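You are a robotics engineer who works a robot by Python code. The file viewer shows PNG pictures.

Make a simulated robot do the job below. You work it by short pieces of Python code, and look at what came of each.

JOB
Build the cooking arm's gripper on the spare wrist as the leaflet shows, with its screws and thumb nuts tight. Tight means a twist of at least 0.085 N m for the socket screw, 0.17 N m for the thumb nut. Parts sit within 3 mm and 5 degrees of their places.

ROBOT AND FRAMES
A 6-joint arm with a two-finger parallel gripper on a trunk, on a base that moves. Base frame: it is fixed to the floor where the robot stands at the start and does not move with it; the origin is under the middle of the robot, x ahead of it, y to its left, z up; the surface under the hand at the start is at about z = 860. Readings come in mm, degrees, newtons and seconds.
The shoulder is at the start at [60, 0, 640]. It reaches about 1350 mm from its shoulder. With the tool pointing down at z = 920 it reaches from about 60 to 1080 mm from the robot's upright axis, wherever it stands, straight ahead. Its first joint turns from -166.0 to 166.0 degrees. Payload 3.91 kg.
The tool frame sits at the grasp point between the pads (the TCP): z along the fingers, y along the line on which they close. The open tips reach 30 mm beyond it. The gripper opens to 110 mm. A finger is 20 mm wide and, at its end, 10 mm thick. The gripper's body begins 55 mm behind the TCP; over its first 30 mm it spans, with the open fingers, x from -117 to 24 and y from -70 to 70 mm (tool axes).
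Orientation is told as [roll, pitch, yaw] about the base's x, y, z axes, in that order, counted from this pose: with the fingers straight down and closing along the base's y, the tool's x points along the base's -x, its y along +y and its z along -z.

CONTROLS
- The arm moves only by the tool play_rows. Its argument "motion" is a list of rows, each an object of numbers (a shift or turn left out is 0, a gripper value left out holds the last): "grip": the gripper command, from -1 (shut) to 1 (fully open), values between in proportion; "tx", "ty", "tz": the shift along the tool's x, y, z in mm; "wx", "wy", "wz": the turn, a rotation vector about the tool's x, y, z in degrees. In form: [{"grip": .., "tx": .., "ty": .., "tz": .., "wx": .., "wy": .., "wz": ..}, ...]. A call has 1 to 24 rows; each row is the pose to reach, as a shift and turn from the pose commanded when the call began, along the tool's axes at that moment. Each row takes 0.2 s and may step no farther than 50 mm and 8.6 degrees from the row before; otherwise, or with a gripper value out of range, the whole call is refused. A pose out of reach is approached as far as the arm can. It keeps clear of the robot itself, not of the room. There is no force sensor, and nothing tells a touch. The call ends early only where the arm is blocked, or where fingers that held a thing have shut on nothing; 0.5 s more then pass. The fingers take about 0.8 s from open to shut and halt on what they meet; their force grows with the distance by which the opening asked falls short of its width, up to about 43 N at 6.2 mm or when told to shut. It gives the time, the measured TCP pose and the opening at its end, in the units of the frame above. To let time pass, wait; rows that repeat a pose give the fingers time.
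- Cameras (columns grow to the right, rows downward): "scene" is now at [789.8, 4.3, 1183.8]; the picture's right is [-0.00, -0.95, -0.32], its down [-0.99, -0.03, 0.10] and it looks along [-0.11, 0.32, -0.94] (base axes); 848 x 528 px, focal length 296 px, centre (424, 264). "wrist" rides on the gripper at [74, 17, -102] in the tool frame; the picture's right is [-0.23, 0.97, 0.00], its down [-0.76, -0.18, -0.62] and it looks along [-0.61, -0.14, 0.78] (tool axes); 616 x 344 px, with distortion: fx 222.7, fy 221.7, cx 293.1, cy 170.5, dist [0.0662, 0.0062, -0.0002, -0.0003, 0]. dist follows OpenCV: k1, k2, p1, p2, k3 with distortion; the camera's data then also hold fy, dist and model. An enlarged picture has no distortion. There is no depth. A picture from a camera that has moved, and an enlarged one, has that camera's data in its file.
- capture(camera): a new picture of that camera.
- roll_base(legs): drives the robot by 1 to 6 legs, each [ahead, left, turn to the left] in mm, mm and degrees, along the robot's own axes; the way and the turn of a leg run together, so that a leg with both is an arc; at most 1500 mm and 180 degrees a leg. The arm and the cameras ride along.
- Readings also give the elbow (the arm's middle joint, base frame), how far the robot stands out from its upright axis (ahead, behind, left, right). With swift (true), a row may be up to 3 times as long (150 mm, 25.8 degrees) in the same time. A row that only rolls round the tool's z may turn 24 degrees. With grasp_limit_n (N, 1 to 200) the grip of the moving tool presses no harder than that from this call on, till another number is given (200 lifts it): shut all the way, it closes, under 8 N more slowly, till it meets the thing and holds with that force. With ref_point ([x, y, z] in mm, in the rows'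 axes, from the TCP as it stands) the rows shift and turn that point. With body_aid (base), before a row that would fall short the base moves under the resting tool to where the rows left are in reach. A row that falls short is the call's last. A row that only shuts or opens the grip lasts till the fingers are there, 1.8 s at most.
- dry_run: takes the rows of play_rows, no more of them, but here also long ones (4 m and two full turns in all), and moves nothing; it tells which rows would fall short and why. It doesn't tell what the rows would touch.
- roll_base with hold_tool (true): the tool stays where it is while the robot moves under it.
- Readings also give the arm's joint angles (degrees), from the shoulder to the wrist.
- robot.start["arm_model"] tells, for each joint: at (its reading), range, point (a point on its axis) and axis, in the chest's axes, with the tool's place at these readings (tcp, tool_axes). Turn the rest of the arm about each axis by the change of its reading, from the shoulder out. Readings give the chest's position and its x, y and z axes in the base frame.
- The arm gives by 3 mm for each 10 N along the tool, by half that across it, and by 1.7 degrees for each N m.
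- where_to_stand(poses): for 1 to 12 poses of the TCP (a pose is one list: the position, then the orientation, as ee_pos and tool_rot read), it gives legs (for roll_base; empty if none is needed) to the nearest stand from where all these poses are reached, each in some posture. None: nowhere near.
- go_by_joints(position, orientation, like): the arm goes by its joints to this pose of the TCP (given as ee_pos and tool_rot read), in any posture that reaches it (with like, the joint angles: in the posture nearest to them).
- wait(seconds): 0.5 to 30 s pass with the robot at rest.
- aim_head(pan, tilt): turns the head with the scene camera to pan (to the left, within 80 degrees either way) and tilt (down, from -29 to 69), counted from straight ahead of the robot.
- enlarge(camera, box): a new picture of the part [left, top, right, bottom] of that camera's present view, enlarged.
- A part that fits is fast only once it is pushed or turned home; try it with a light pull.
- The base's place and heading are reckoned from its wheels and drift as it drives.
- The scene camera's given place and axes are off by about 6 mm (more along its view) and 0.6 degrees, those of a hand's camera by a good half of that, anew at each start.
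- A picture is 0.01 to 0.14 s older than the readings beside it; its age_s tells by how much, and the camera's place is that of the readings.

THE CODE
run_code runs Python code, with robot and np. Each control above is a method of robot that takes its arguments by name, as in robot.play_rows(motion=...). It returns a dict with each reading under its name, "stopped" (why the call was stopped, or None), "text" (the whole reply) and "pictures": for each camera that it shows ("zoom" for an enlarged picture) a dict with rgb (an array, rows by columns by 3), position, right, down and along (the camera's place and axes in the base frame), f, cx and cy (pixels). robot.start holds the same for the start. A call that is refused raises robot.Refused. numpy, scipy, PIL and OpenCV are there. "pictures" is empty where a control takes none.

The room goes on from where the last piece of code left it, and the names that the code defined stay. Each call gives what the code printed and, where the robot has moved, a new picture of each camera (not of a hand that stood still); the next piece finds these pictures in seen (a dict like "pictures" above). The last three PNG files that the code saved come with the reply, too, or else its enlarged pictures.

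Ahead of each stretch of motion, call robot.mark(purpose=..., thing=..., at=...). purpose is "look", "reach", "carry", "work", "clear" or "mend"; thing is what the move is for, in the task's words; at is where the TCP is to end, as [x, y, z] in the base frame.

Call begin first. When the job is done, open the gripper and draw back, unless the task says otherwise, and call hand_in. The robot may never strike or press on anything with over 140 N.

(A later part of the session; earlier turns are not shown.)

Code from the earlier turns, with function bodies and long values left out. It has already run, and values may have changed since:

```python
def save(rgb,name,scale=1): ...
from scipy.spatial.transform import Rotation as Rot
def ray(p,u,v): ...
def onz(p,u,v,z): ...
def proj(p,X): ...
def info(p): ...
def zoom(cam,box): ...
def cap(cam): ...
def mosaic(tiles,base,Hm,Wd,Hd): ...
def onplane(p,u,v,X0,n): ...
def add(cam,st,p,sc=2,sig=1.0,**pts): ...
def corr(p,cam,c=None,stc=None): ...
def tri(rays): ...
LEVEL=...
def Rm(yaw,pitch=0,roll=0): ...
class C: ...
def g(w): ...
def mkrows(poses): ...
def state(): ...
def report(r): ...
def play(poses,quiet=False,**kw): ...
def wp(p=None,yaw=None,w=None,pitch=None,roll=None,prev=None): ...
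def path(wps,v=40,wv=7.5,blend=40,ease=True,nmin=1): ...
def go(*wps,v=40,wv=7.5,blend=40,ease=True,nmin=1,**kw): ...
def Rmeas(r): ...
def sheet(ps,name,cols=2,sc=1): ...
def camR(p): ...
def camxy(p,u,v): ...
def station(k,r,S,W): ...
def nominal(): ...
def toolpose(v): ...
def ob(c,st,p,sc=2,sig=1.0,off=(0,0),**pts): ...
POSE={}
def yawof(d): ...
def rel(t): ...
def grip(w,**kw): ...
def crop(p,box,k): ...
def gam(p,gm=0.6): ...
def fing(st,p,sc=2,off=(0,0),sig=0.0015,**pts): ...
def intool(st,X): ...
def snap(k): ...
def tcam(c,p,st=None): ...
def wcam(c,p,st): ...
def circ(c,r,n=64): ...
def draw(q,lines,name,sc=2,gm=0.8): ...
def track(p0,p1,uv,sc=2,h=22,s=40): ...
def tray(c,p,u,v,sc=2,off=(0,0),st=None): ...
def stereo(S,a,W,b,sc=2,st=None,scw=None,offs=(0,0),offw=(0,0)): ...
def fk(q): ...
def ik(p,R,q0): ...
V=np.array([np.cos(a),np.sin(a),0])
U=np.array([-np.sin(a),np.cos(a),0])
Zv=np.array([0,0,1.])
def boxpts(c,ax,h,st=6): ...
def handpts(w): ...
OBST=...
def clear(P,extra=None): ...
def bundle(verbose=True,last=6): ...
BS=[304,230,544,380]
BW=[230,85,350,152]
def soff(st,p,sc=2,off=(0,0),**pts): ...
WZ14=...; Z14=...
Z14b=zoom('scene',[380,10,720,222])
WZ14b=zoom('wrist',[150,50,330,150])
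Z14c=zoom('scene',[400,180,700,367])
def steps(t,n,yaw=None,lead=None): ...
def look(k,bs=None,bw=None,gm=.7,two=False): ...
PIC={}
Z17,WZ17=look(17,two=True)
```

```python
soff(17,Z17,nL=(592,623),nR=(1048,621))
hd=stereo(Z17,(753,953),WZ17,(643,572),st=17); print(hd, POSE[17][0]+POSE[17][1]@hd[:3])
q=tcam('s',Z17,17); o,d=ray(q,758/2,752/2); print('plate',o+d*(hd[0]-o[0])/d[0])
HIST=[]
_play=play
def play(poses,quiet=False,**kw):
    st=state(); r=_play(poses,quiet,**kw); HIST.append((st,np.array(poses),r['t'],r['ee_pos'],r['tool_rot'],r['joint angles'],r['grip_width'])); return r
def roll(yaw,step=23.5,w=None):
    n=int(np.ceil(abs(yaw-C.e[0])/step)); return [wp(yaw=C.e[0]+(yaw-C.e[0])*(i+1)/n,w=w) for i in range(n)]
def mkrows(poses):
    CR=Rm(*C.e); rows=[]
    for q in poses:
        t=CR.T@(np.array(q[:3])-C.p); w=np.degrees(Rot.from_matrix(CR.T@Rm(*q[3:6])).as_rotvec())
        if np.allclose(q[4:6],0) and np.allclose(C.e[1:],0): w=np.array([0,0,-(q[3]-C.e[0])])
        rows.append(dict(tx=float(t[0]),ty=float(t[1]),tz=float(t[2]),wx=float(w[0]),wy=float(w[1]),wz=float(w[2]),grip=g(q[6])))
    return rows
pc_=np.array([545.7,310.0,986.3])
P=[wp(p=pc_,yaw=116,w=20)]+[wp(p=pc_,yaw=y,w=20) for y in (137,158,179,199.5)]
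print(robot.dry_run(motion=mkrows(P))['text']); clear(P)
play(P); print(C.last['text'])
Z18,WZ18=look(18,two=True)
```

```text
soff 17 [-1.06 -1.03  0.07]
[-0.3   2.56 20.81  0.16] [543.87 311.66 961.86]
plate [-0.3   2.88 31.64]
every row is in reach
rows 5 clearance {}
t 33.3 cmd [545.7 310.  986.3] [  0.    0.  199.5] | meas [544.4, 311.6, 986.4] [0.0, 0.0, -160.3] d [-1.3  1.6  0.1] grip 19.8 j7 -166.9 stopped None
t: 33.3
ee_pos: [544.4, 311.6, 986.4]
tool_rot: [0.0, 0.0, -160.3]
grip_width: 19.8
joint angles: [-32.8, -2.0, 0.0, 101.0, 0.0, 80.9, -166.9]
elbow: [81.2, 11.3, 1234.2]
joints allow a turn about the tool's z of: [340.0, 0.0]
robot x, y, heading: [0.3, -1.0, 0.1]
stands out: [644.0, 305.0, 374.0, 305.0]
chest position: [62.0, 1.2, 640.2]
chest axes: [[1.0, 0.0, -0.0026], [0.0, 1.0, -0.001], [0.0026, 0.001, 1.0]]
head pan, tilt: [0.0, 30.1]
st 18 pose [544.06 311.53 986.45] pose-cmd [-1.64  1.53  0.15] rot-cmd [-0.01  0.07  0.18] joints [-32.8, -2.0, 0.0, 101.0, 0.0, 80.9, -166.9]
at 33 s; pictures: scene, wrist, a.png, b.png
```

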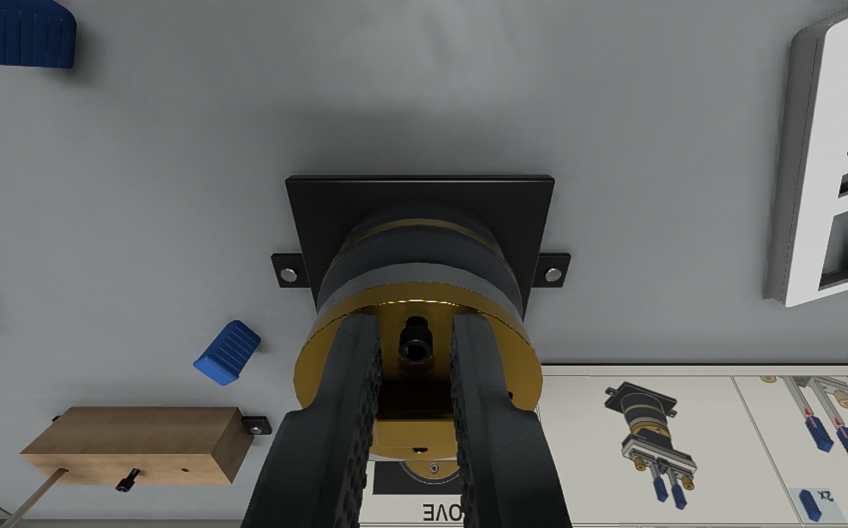

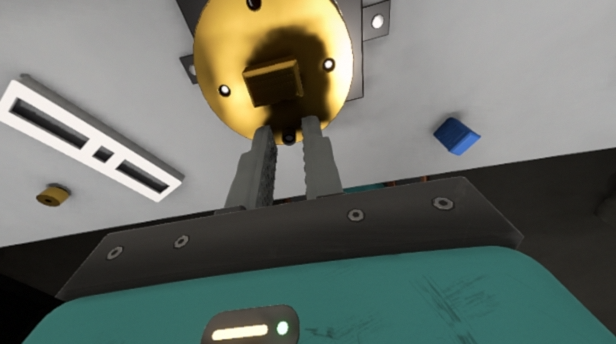

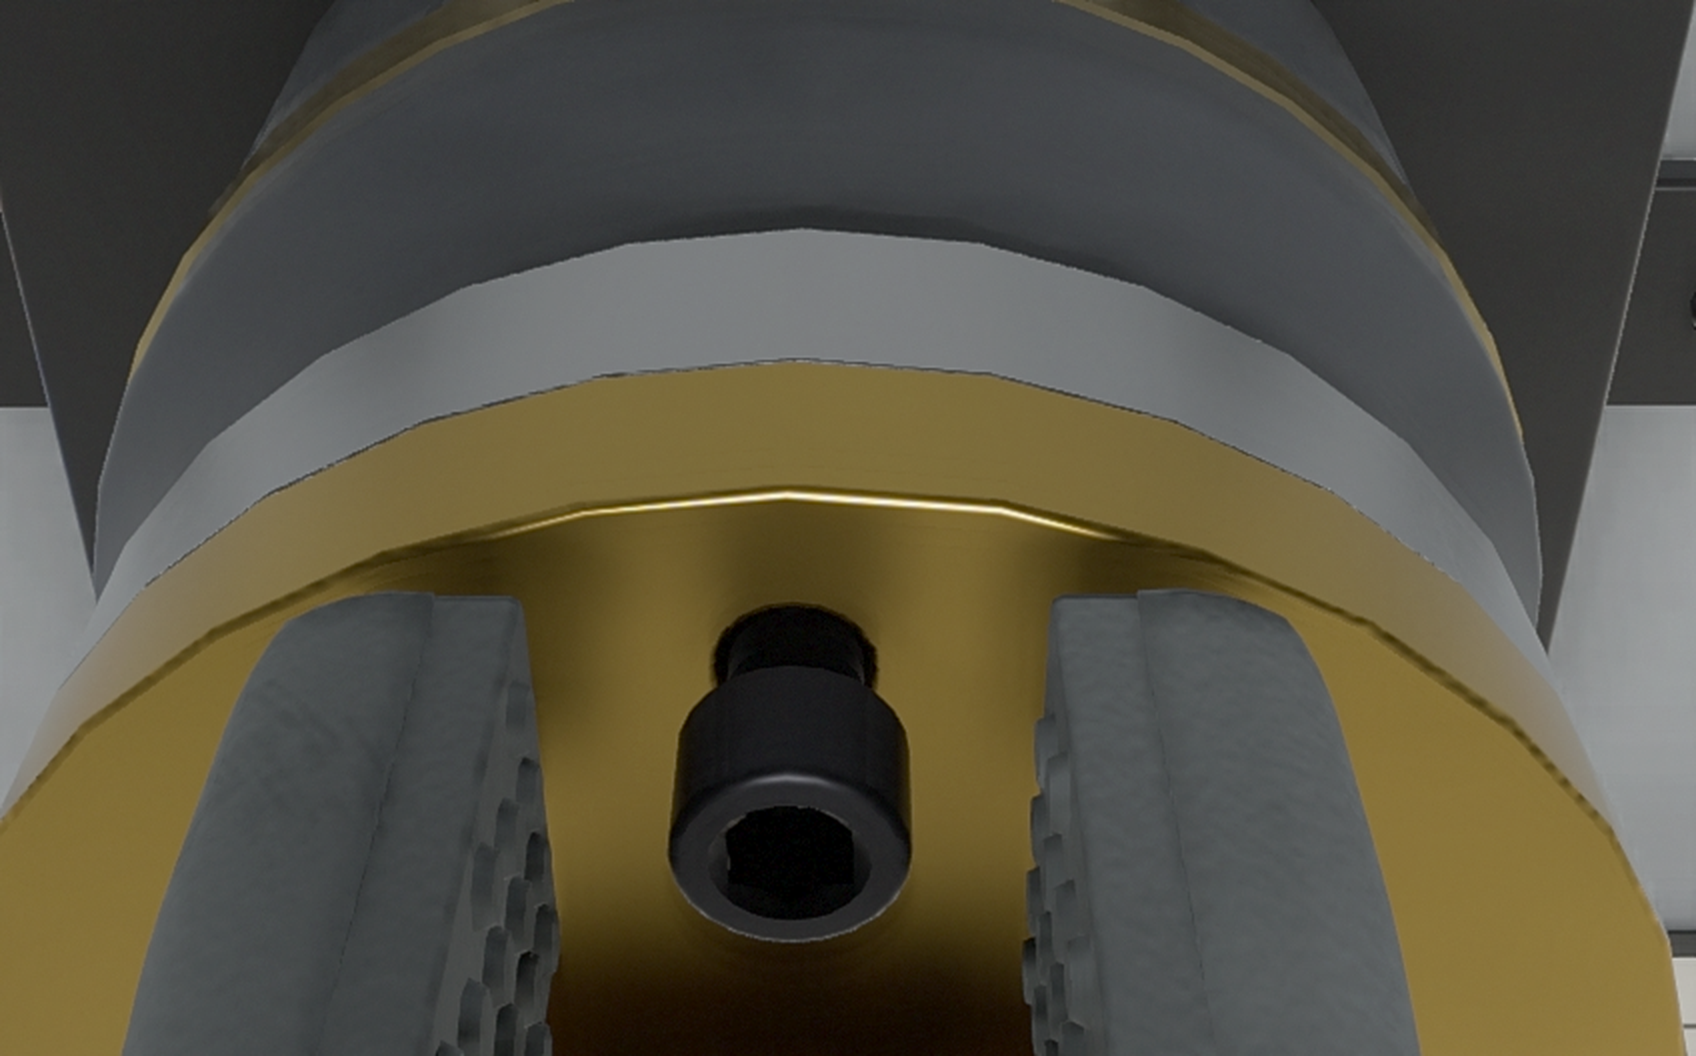

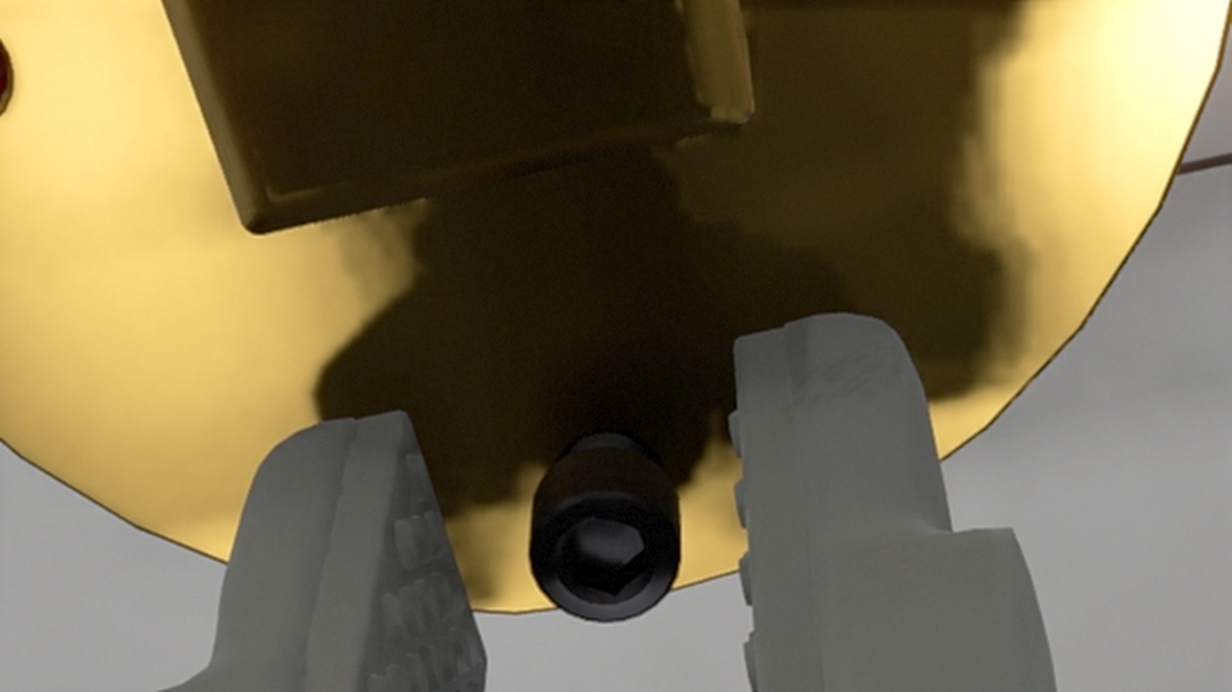

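```python
soff(18,Z18,nL=(519,599),nR=(1055,597)); fing(18,Z18,nL=(519,599),nR=(1055,597))
hd=stereo(Z18,(790,861),WZ18,(605,557),st=18); print(hd, POSE[18][0]+POSE[18][1]@hd[:3])
Z18b=zoom('scene',[180,165,600,427]); WZ18b=zoom('wrist',[165,0,405,134]); WZ18cov=zoom('wrist',[0,70,250,210]); Z18cov=zoom('scene',[600,160,848,314]); Z18k=zoom('scene',[0,350,286,528])
p1=C.p+[0,0,-0.8]
P=[wp(w=0),wp(p=p1,w=0,yaw=193)]+[wp(p=p1,w=0,yaw=y) for y in np.linspace(193,-135,15)[1:]]
clear(P)
play(P,grasp_limit_n=25)
Z19,WZ19=look(19,two=True)
```

```text
soff 18 [ 0.12 -2.3   0.01]
[-0.57 -0.04 24.08  0.06] [543.48 311.37 962.37]
rows 16 clearance {'leaflet': (105, 9)}
t 37.6 cmd [545.7 310.  985.5] [   0.    0. -135.] | meas [543.7, 310.5, 985.1] [0.0, 0.0, -135.4] d [-2.   0.5 -0.4] grip 8.6 j7 168.0 stopped None
st 19 pose [543.5  310.66 985.14] pose-cmd [-2.2   0.66 -0.36] rot-cmd [ 0.03  0.   -0.32] joints [-32.7, -2.1, 0.0, 101.3, 0.1, 80.6, 168.0]
at 38 s; pictures: scene, wrist, a.png, b.png
```

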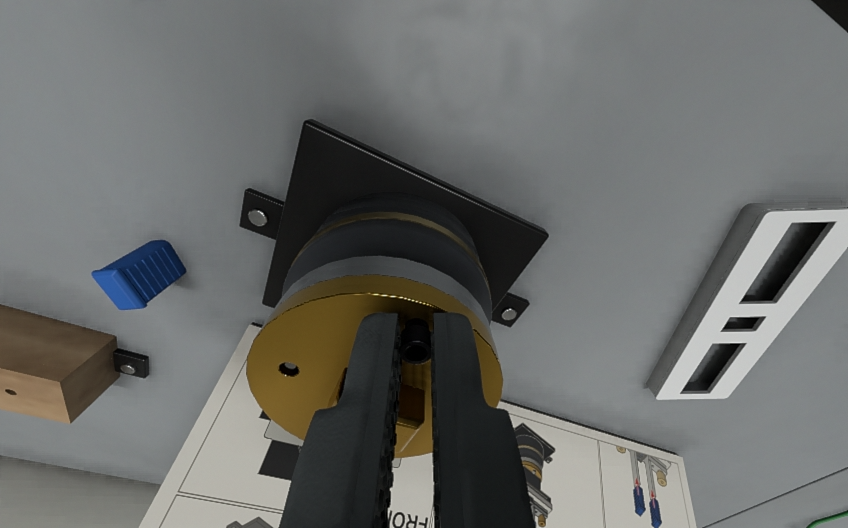

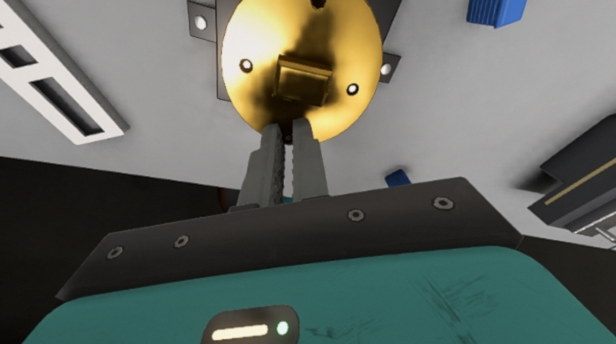

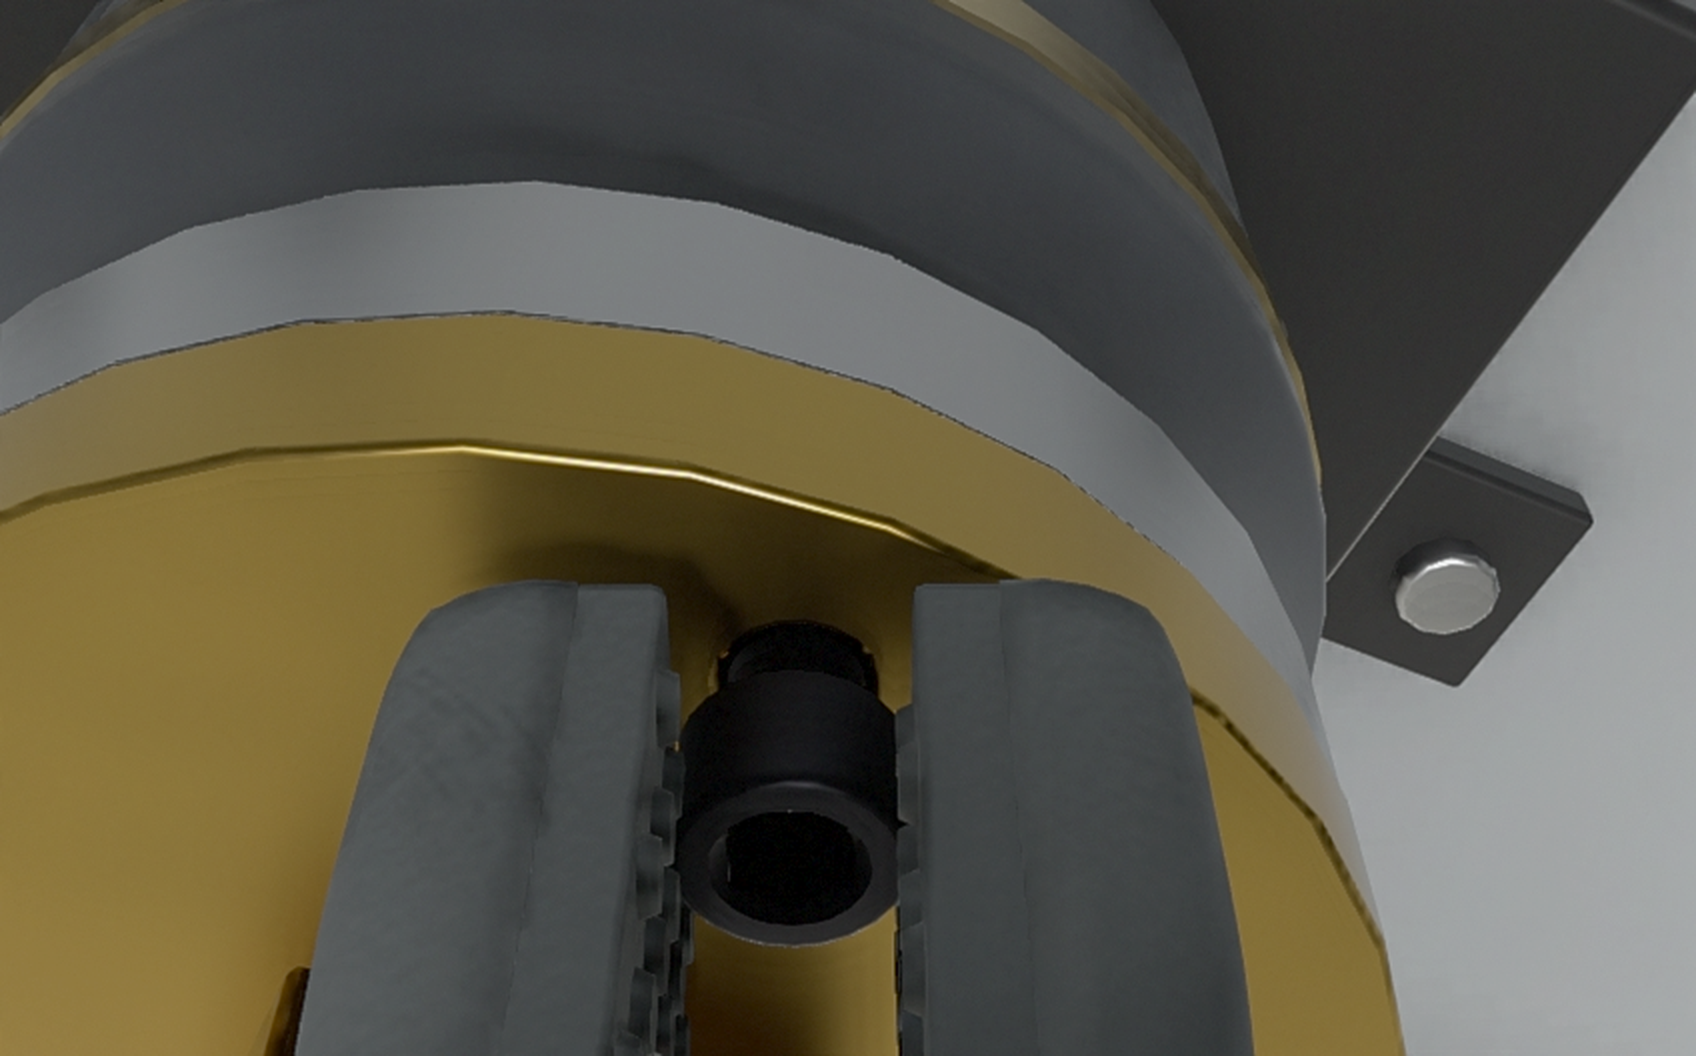

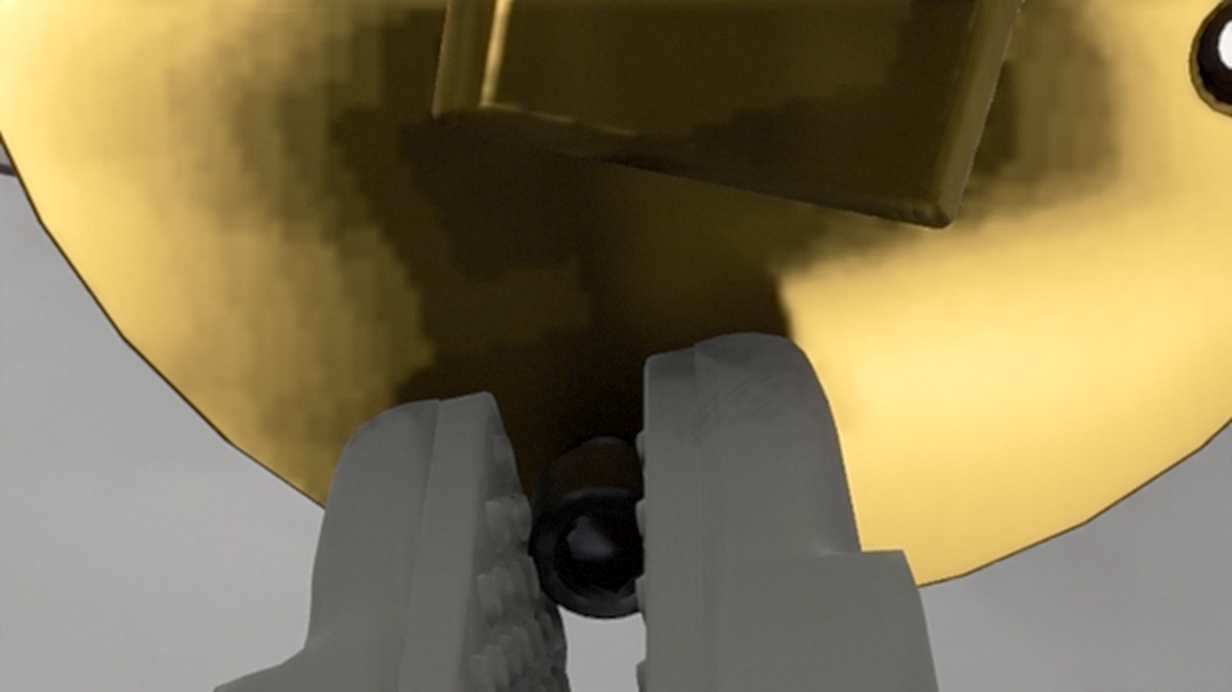

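```python
BS2=[354,290,495,378]; BW2=[238,100,341,158]
def stroke(dz=0,wopen=20,y0=199.5,y1=-135,**kw):
    play([wp(w=wopen)]+roll(y0,w=wopen),quiet=True)
    a=(zoom('scene',BS2),zoom('wrist',BW2)); print('  open at',C.last['ee_pos'])
    p1=C.p+[0,0,-dz]
    P=[wp(w=0),wp(p=p1,w=0,yaw=y0-8)]+[wp(p=p1,w=0,yaw=y) for y in np.linspace(y0-8,y1,int(np.ceil((y0-8-y1)/23.6))+1)[1:]]
    play(P,**kw)
    return a+(zoom('scene',BS2),zoom('wrist',BW2))
ST=[]
for dz in (0.6,0.6,0.4): ST.append(stroke(dz))
sheet([gam(x,.55) for s_ in ST for x in (s_[0],s_[2])],'a.png')
```

```text
open at [542.8, 312.2, 985.1]
t 45.8 cmd [545.7 310.  984.9] [   0.    0. -135.] | meas [543.1, 312.1, 984.8] [0.2, 0.0, -135.2] d [-2.6  2.1 -0.1] grip 8.9 j7 168.1 stopped None
  open at [542.8, 312.1, 985.6]
t 54.3 cmd [545.7 310.  984.3] [   0.    0. -135.] | meas [544.3, 312.2, 984.1] [0.0, 0.3, -135.2] d [-1.4  2.2 -0.2] grip 8.3 j7 168.0 stopped None
  open at [543.8, 311.1, 985.2]
t 62.6 cmd [545.7 310.  983.9] [   0.    0. -135.] | meas [543.5, 310.8, 983.9] [0.1, 0.0, -135.4] d [-2.2  0.8  0. ] grip 9.0 j7 168.2 stopped None
a.png cell 900 600
at 63 s; pictures: scene, wrist, a.png
```

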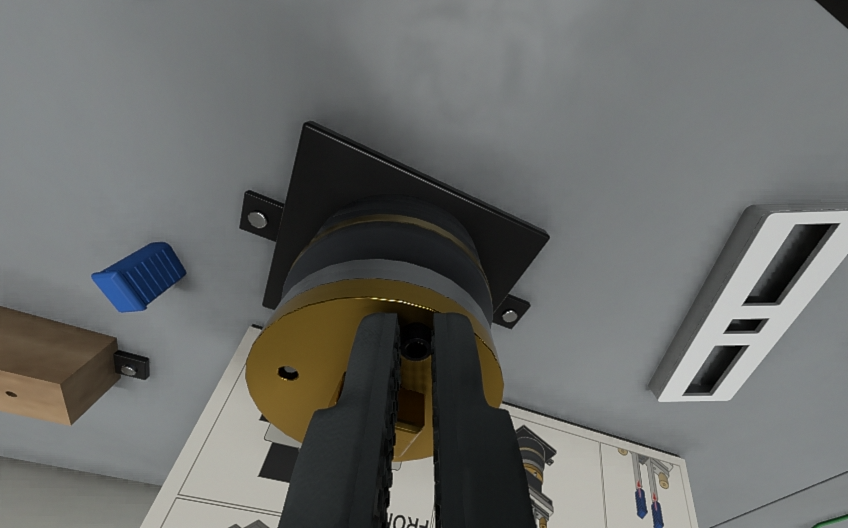

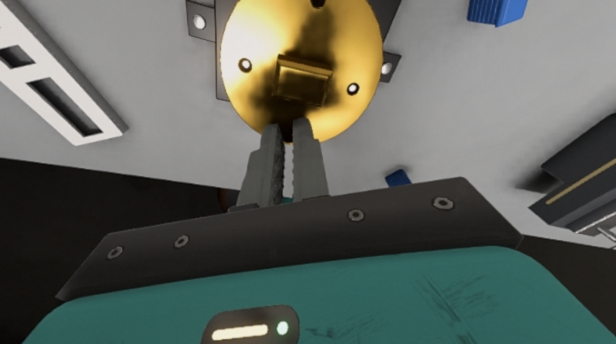

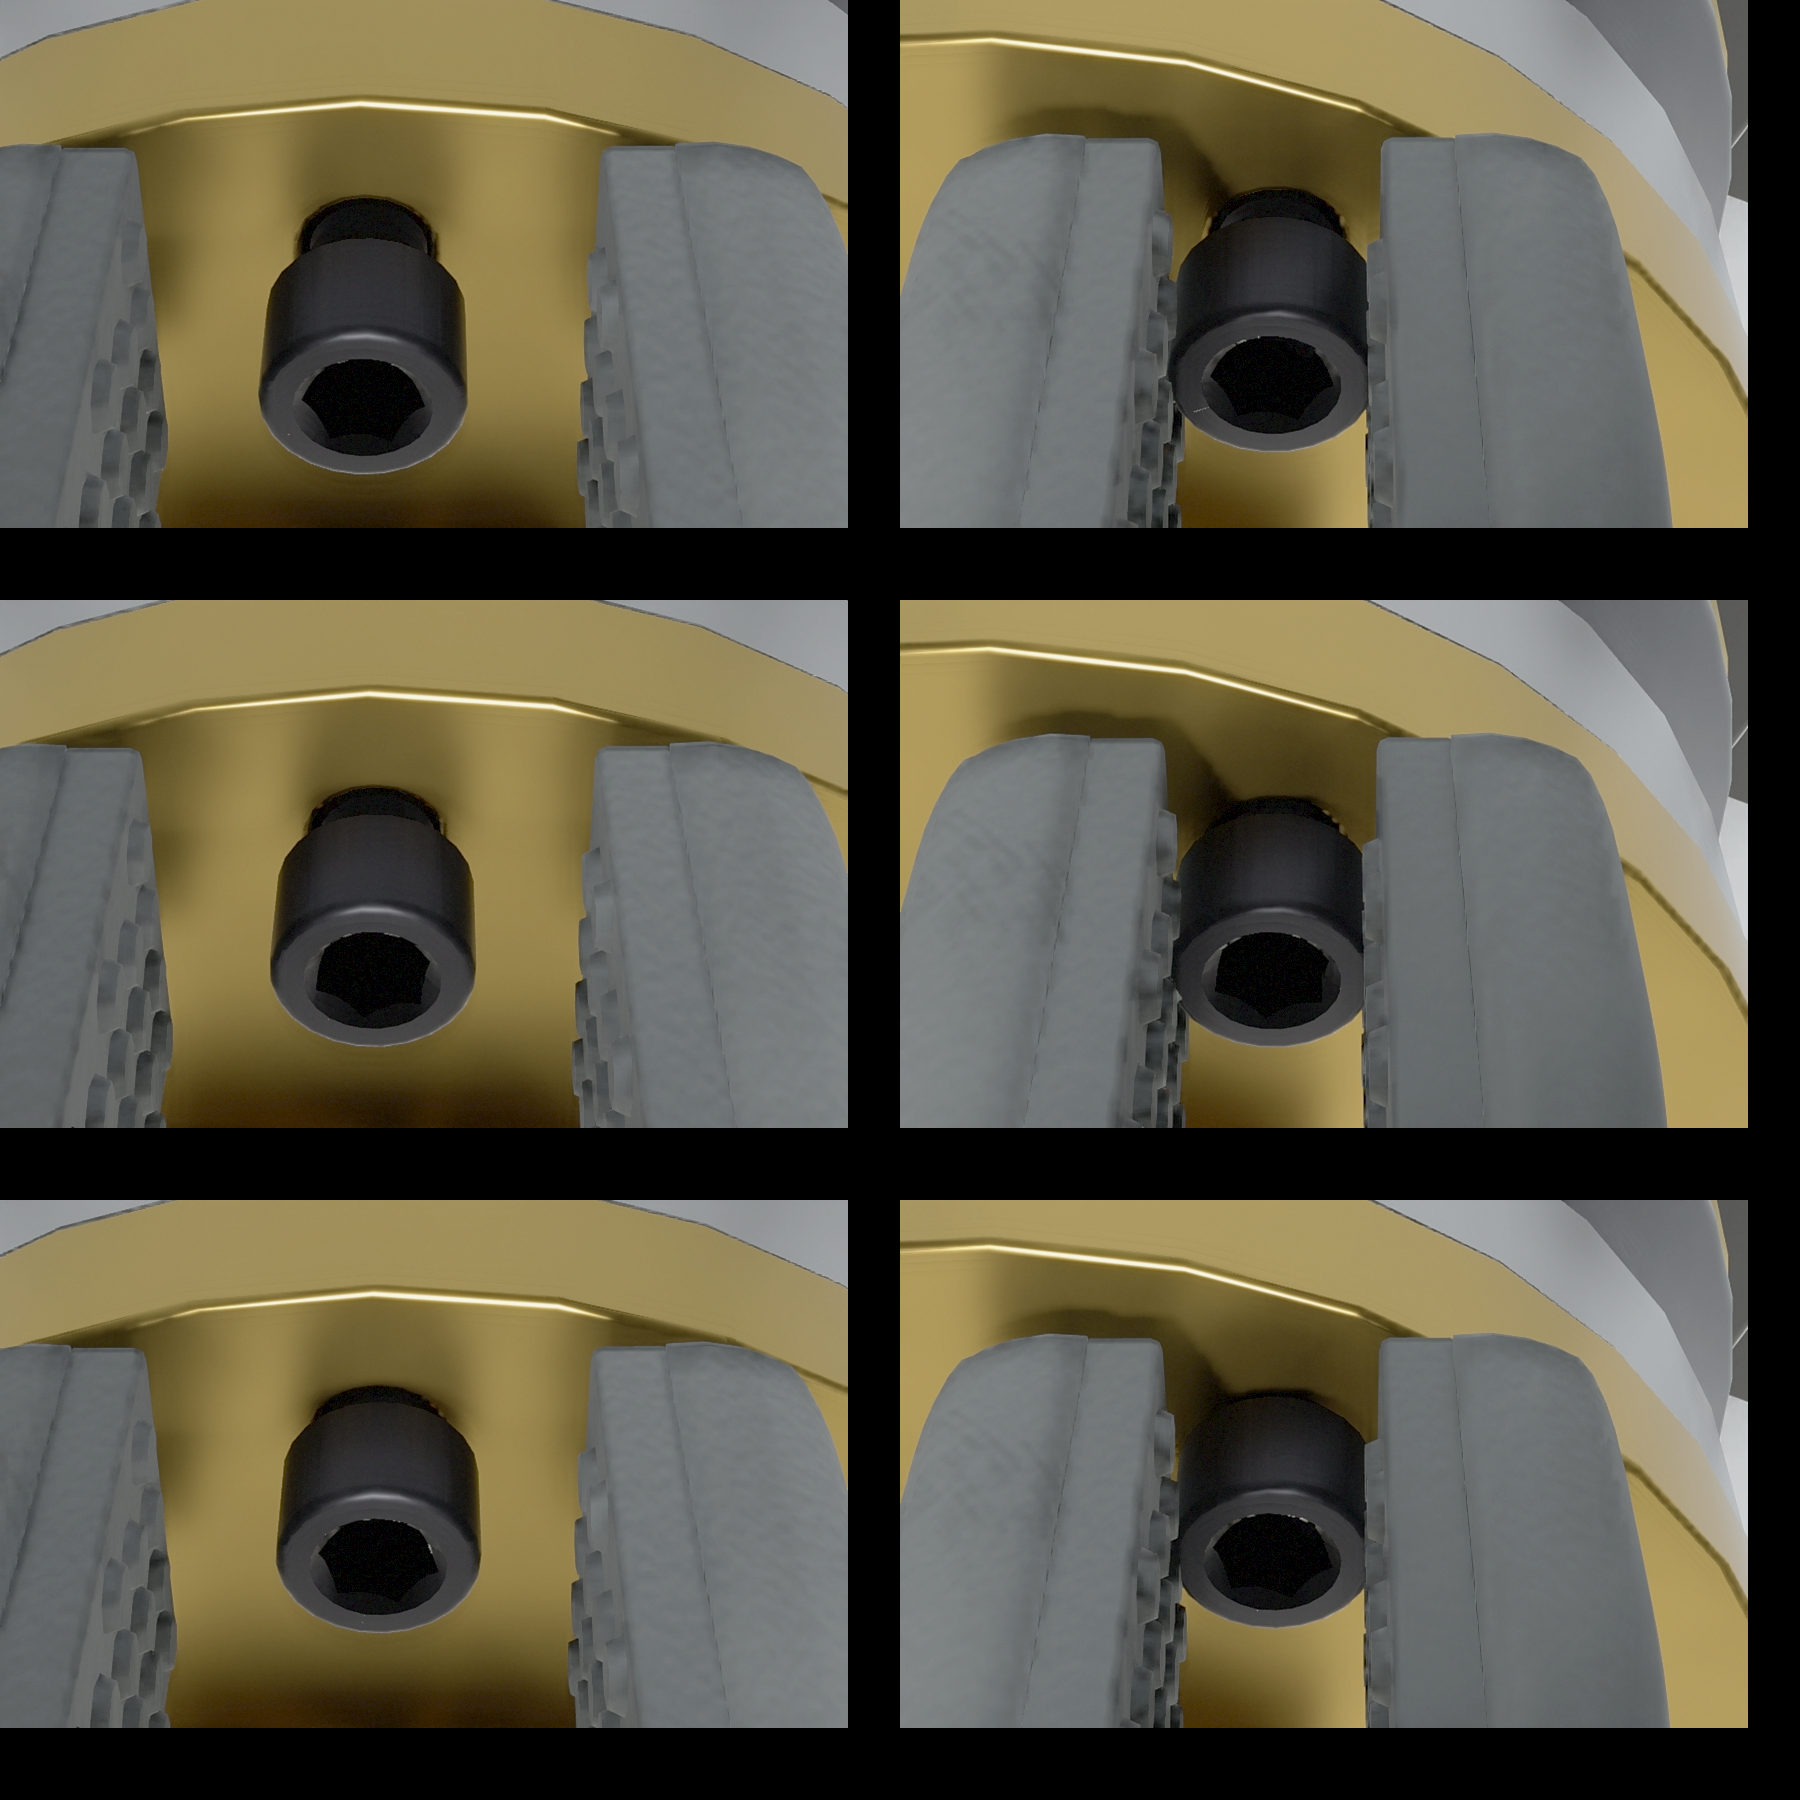

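```python
S20,W20=snap(20)
WZ20b=zoom('wrist',[165,0,425,145]); Z20b=zoom('scene',[180,165,600,427])
sheet([gam(Z20b,.6),gam(WZ20b,.6),gam(Z18b,.6),gam(WZ18b,.6)],'a.png'); sheet([gam(ST[2][3],.5),gam(ST[2][1],.5)],'b.png',sc=1.4)
```

```text
st 20 pose [543.51 310.88 983.98] pose-cmd [-2.19  0.88  0.08] rot-cmd [-0.04 -0.14 -0.42] joints [-32.8, -2.2, 0.0, 101.5, -0.1, 80.4, 168.2]
a.png cell 900 600
b.png cell 900 500
at 63 s; pictures: a.png, b.png
```

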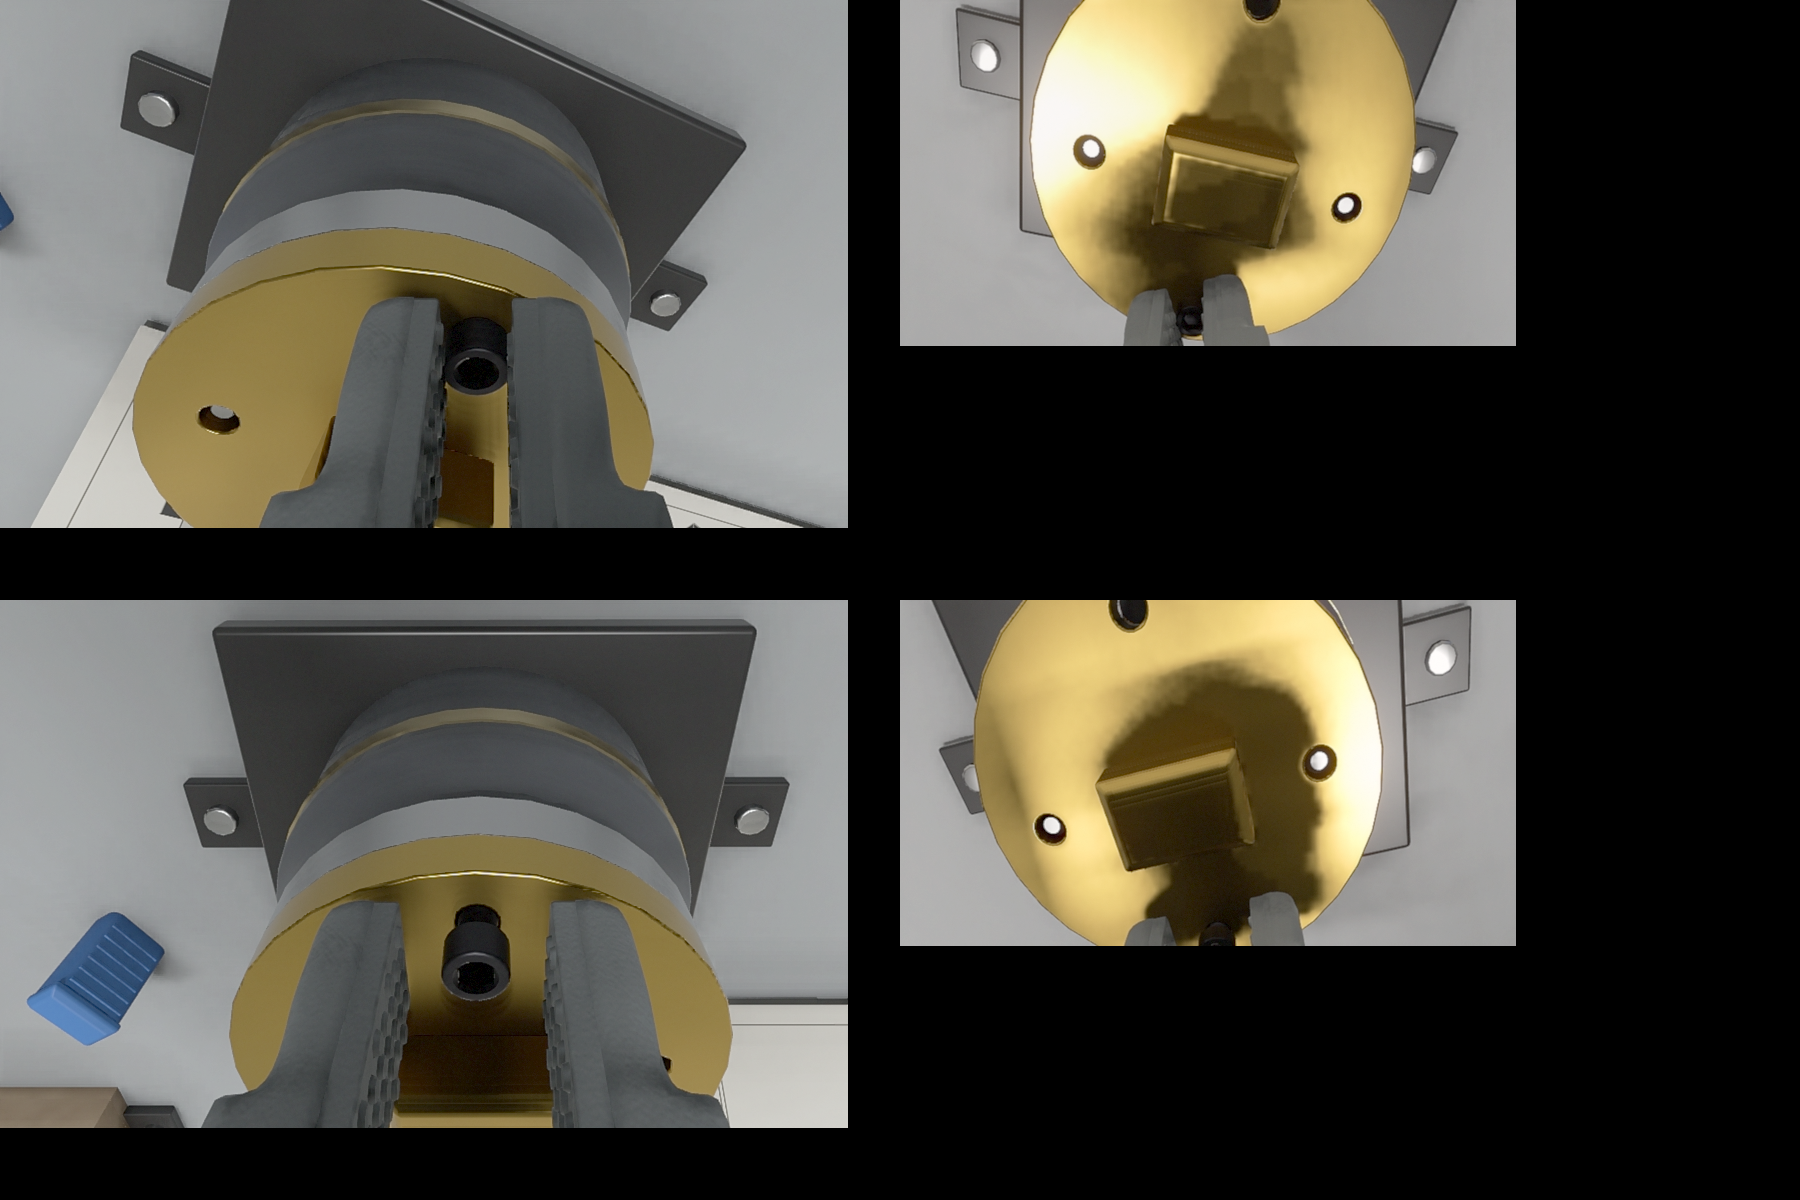

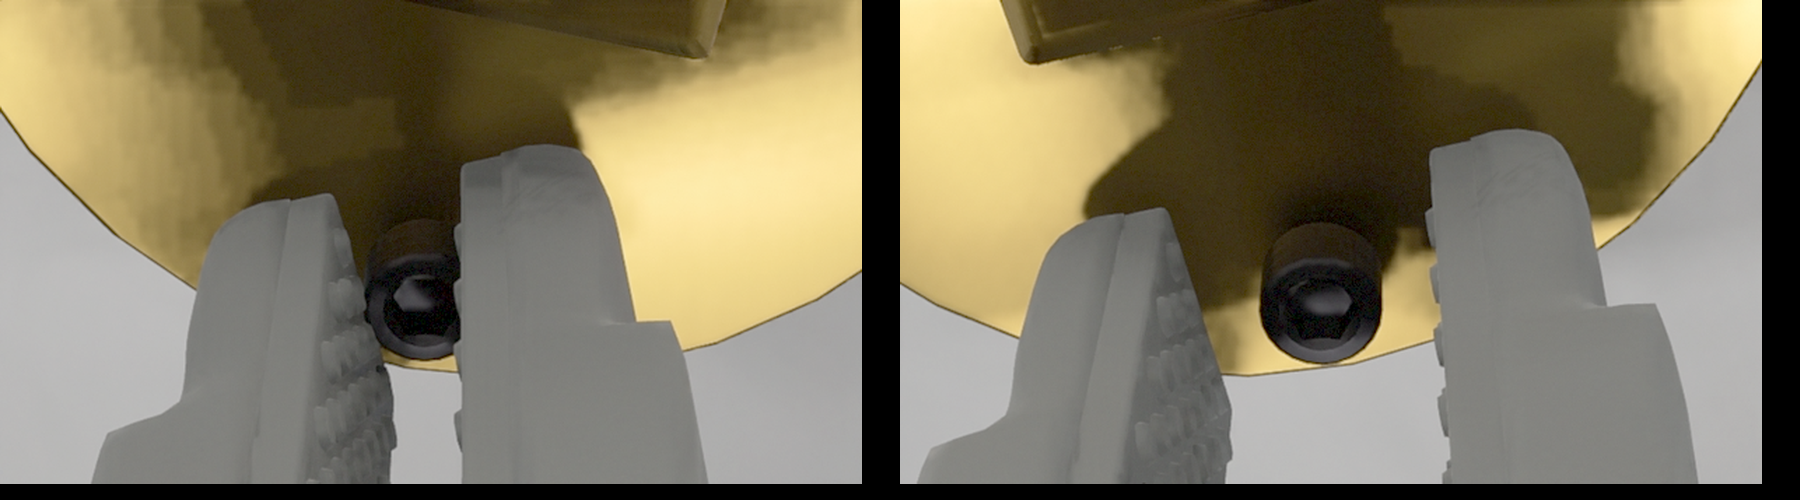

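```python
ob('s',20,Z20b,sc=1,sig=.7,wbolt=(156,111),wboltL=(665.5,305),pinR=(223,411),pR=(218.5,420))
ob('w',20,WZ20b,sc=1,sig=.5,off=(900,0),wboltL=(985.5,56),wbolt=(1424,160),pinL=(1090.7,148.3),pinR=(1345.3,205),pR=(1346.5,207.5),pL=(1089.3,151.5))
ob('s',18,Z18b,sc=1,sig=.7,off=(0,600),wbolt=(220,822),wboltL=(753,822))
ob('w',18,WZ18b,sc=1,sig=.5,off=(900,600),wbolt=(1441,658.5),pinL=(1051.7,825.5),pinR=(1319,760.7),pR=(1319.5,763.3),pL=(1050,829.5))
ob('s',18,Z18,hd18=(790,861)); ob('w',18,WZ18,hd18=(605,557))
ob('s',20,ST[2][2],sc=1,off=(900,1200),hd20=(1273,1562)); ob('w',20,ST[2][3],sc=1.4,hd20=(423,307))
fing(20,ST[2][2],1,(900,1200),nL=(1159,1341),nR=(1383,1340))
LEVEL[-1]=['pN','pF','pR','pL']
bundle(['hd18','hd20','pN','pF','pR','pL','flF','flN','pinR','pinL','sc2'],last=10)
```

```text
rms 0.48 tip [  9.55   0.83  29.6  -10.86  13.85  -0.05]
s [-64.81  -0.9  -34.5 ] [ 0.9  -5.76 -3.   -0.83 -0.31  0.2 ] [0.25 0.3  0.43 0.04 0.04 0.03]
w [  71.79   19.49 -103.66] [ 2.46  2.76 -0.44  0.13  0.06  0.01] [0.12 0.33 0.38 0.05 0.04 0.04]
 st 3 [-0.31  0.33 -0.39 -0.03  0.01  0.03  0.52  0.56 -0.02] pose-cmd [-0.72  0.58 -0.86]
 st 4 [ 0.07 -0.22  0.46  0.04 -0.   -0.   -0.75  0.4   0.01] pose-cmd [-2.99 -1.69  0.14]
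 st 5 [ 0.38 -0.21 -0.12  0.   -0.01  0.   -0.75  0.37 -0.11] pose-cmd [-2.15  0.87 -0.3 ]
 st 6 [-0.21  0.15 -0.02  0.02  0.01 -0.03  0.12  0.58 -0.11] pose-cmd [-3.35  1.33  1.3 ]
 st 7 [-0.18 -0.15  0.12 -0.    0.01  0.    0.18  0.6   0.07] pose-cmd [-1.18  0.66 -0.27]
 st 11 [-0.08 -0.05 -0.02  0.    0.    0.02  0.15  0.62  0.17] pose-cmd [-3.02  1.65  0.89]
 st 14 [ 0.19  0.01 -0.4  -0.01 -0.02 -0.01 -1.12 -0.74  0.04] pose-cmd [-3.1   1.16 -0.81]
 st 18 [ 0.31 -0.07  0.15 -0.03 -0.03  0.02  0.16 -1.96  0.08] pose-cmd [-1.33  1.44  0.29]
 st 20 [-0.14  0.22  0.2   0.05  0.02 -0.    0.63 -1.88 -0.03] pose-cmd [-2.33  1.1   0.28]
  out ('s', 11, 'bFL') [ 3.13 -1.57]
flF [611.66 335.31 941.92] [0.22 0.26 0.55]
flN [543.85 311.34 941.93] [0.24 0.25 0.55]
hd18 [543.79 311.29 962.42] [0.23 0.22 0.53]
hd20 [543.79 311.5  958.8 ] [0.22 0.22 0.51]
pF [611.19 335.68 951.58] [0.24 0.22 0.52]
pL [566.59 353.53 951.6 ] [0.23 0.22 0.52]
pN [543.47 311.17 951.63] [0.22 0.22 0.52]
pR [588.21 293.27 951.6 ] [0.2  0.2  0.51]
pinL [566.83 353.6  949.71] [0.21 0.21 0.51]
pinR [588.29 293.22 949.71] [0.19 0.19 0.5 ]
sc2 [816.36 158.66 913.52] [0.21 0.23 0.51]
at 63 s; pictures: none, as the robot has not moved
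```

```python
ST.append(stroke(0.2))
S21,W21=snap(21)
WZ21b=zoom('wrist',[165,0,425,145]); Z21b=zoom('scene',[180,165,600,427])
sheet([gam(x,.5) for x in (ST[-1][0],ST[-1][2],ST[-1][1],ST[-1][3])],'a.png')
```

```text
open at [543.6, 311.1, 984.3]
t 71.0 cmd [545.7 310.  983.7] [   0.    0. -135.] | meas [543.8, 311.1, 983.6] [0.0, 0.0, -135.3] d [-1.9  1.1 -0.1] grip 8.8 j7 168.1 stopped None
st 21 pose [543.61 311.26 983.66] pose-cmd [-2.09  1.26 -0.04] rot-cmd [-0.03 -0.04 -0.3 ] joints [-32.8, -2.1, 0.0, 101.4, -0.1, 80.5, 168.1]
a.png cell 900 600
at 71 s; pictures: scene, wrist, a.png
```

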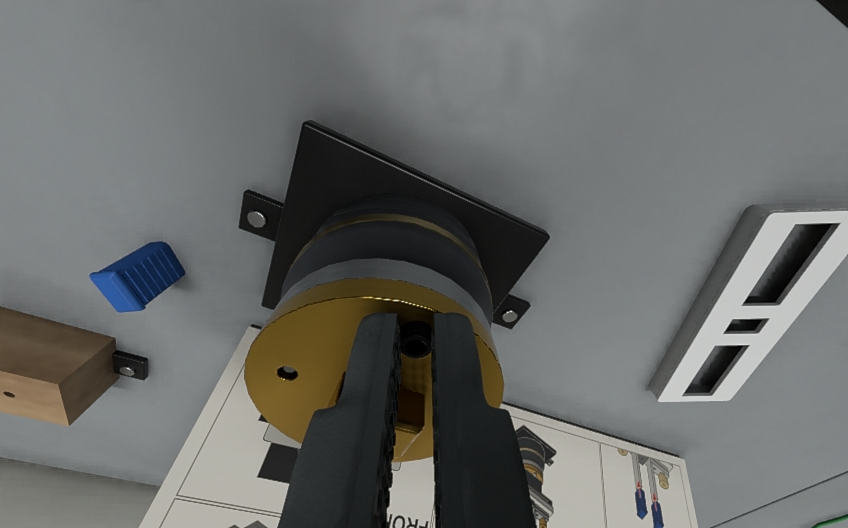

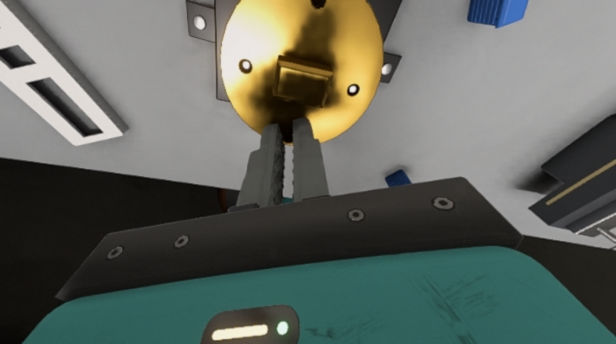

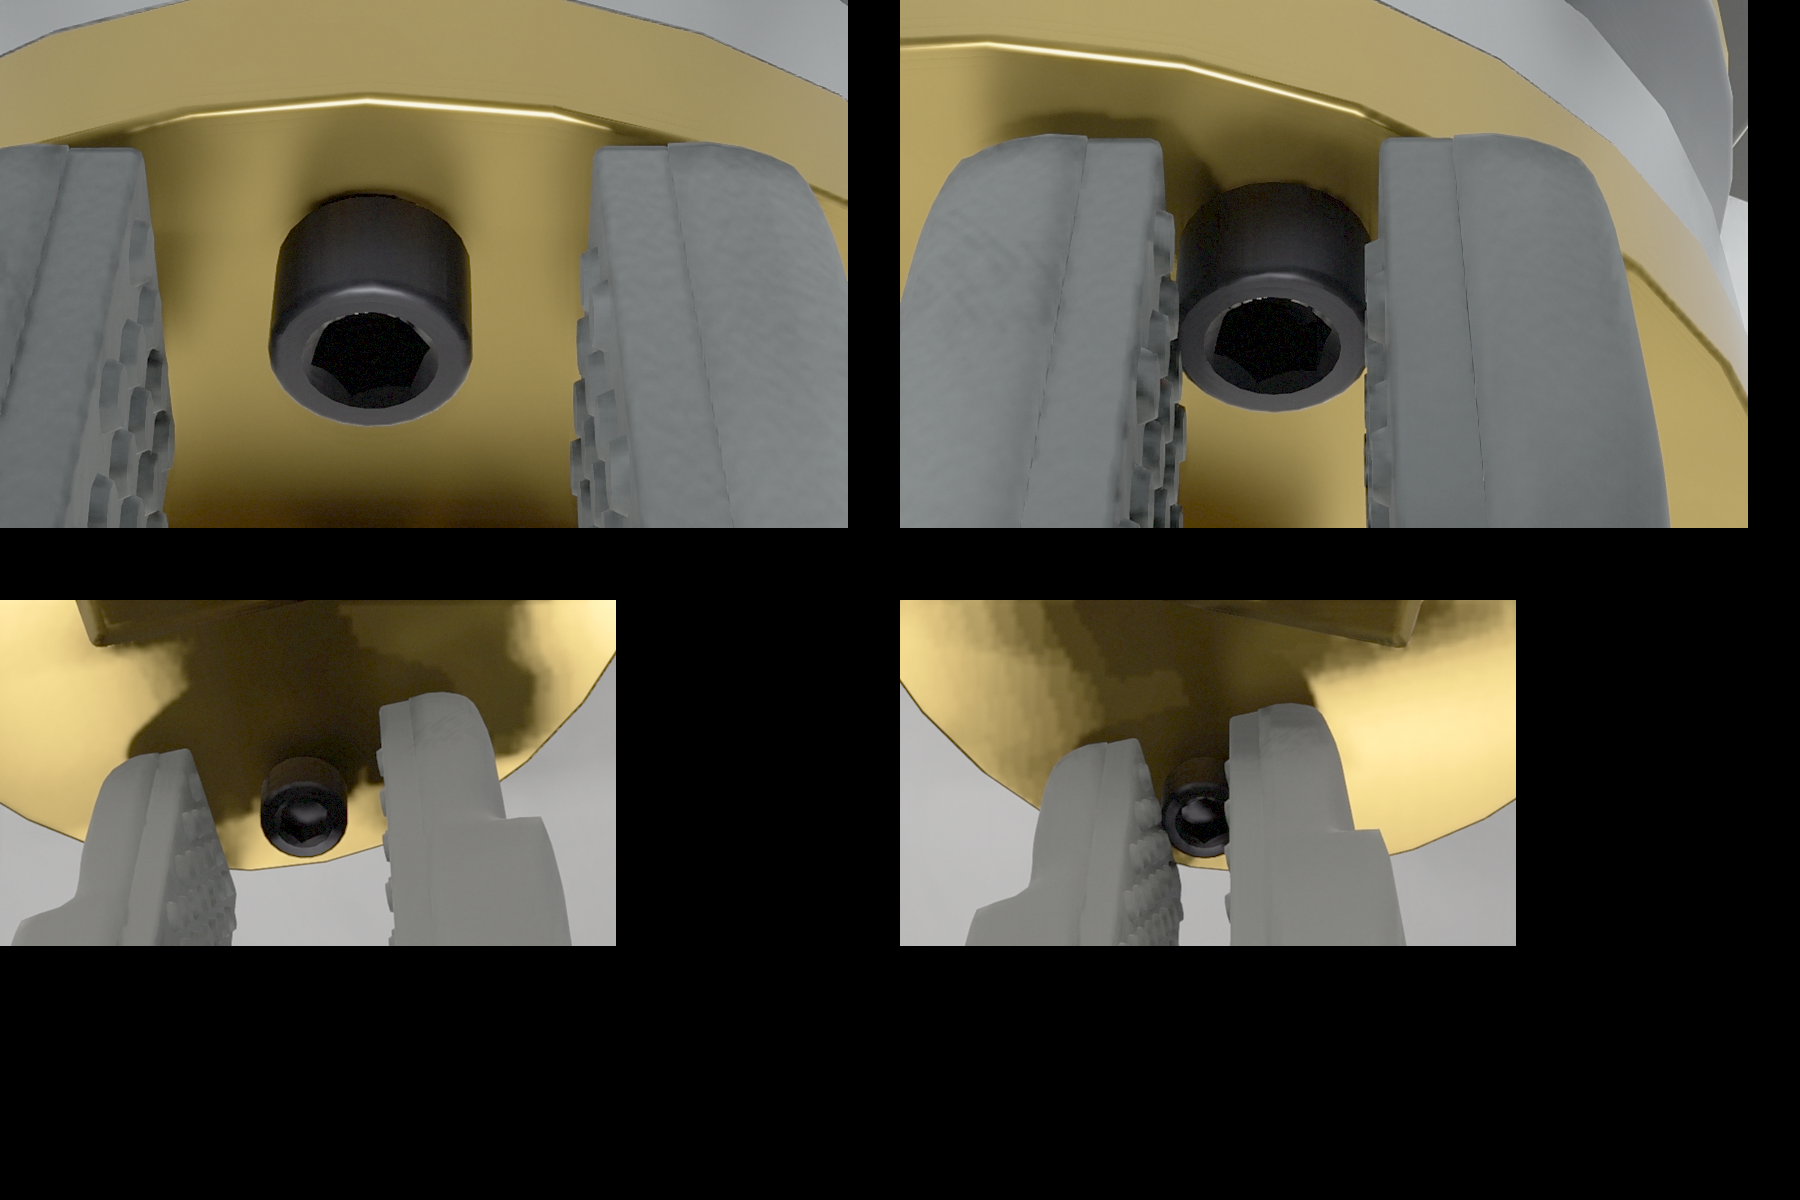

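```python
OBST['key']=boxpts([835.8,101.5,975],[V,U,Zv],[44,9,10],3)
robot.mark(purpose='clear',thing='socket screw',at=[546,310,1030])
play([wp(w=22)],quiet=True)
P=path([dict(p=[546,310,1030],yaw=-120),dict(p=[675,155,1035],yaw=-30),dict(p=[819.3,157.7,1025],yaw=19.5),dict(p=[819.3,157.7,937.8])],blend=45,wv=8.4)
if clear(P)>=6:
    robot.mark(purpose='reach',thing='socket screw',at=[816.4,158.7,938]); play(P)
    Z22,WZ22=look(22)
```

```text
rows 22 clearance {'leaflet': (82, 18), 'key': (8, 21), 'wall': (70, 21)}
t 76.5 cmd [819.3 157.7 937.8] [ 0.   0.  19.5] | meas [820.8, 159.4, 936.6] [0.2, 0.2, 19.6] d [ 1.5  1.7 -1.2] grip 21.5 j7 -7.8 stopped None
st 22 pose [820.33 159.52 936.69] pose-cmd [ 1.03  1.82 -1.11] rot-cmd [0.14 0.25 0.08] joints [-11.8, 17.8, 0.0, 81.6, 0.2, 80.6, -7.8]
a.png cell 900 600
at 77 s; pictures: scene, wrist, a.png
```

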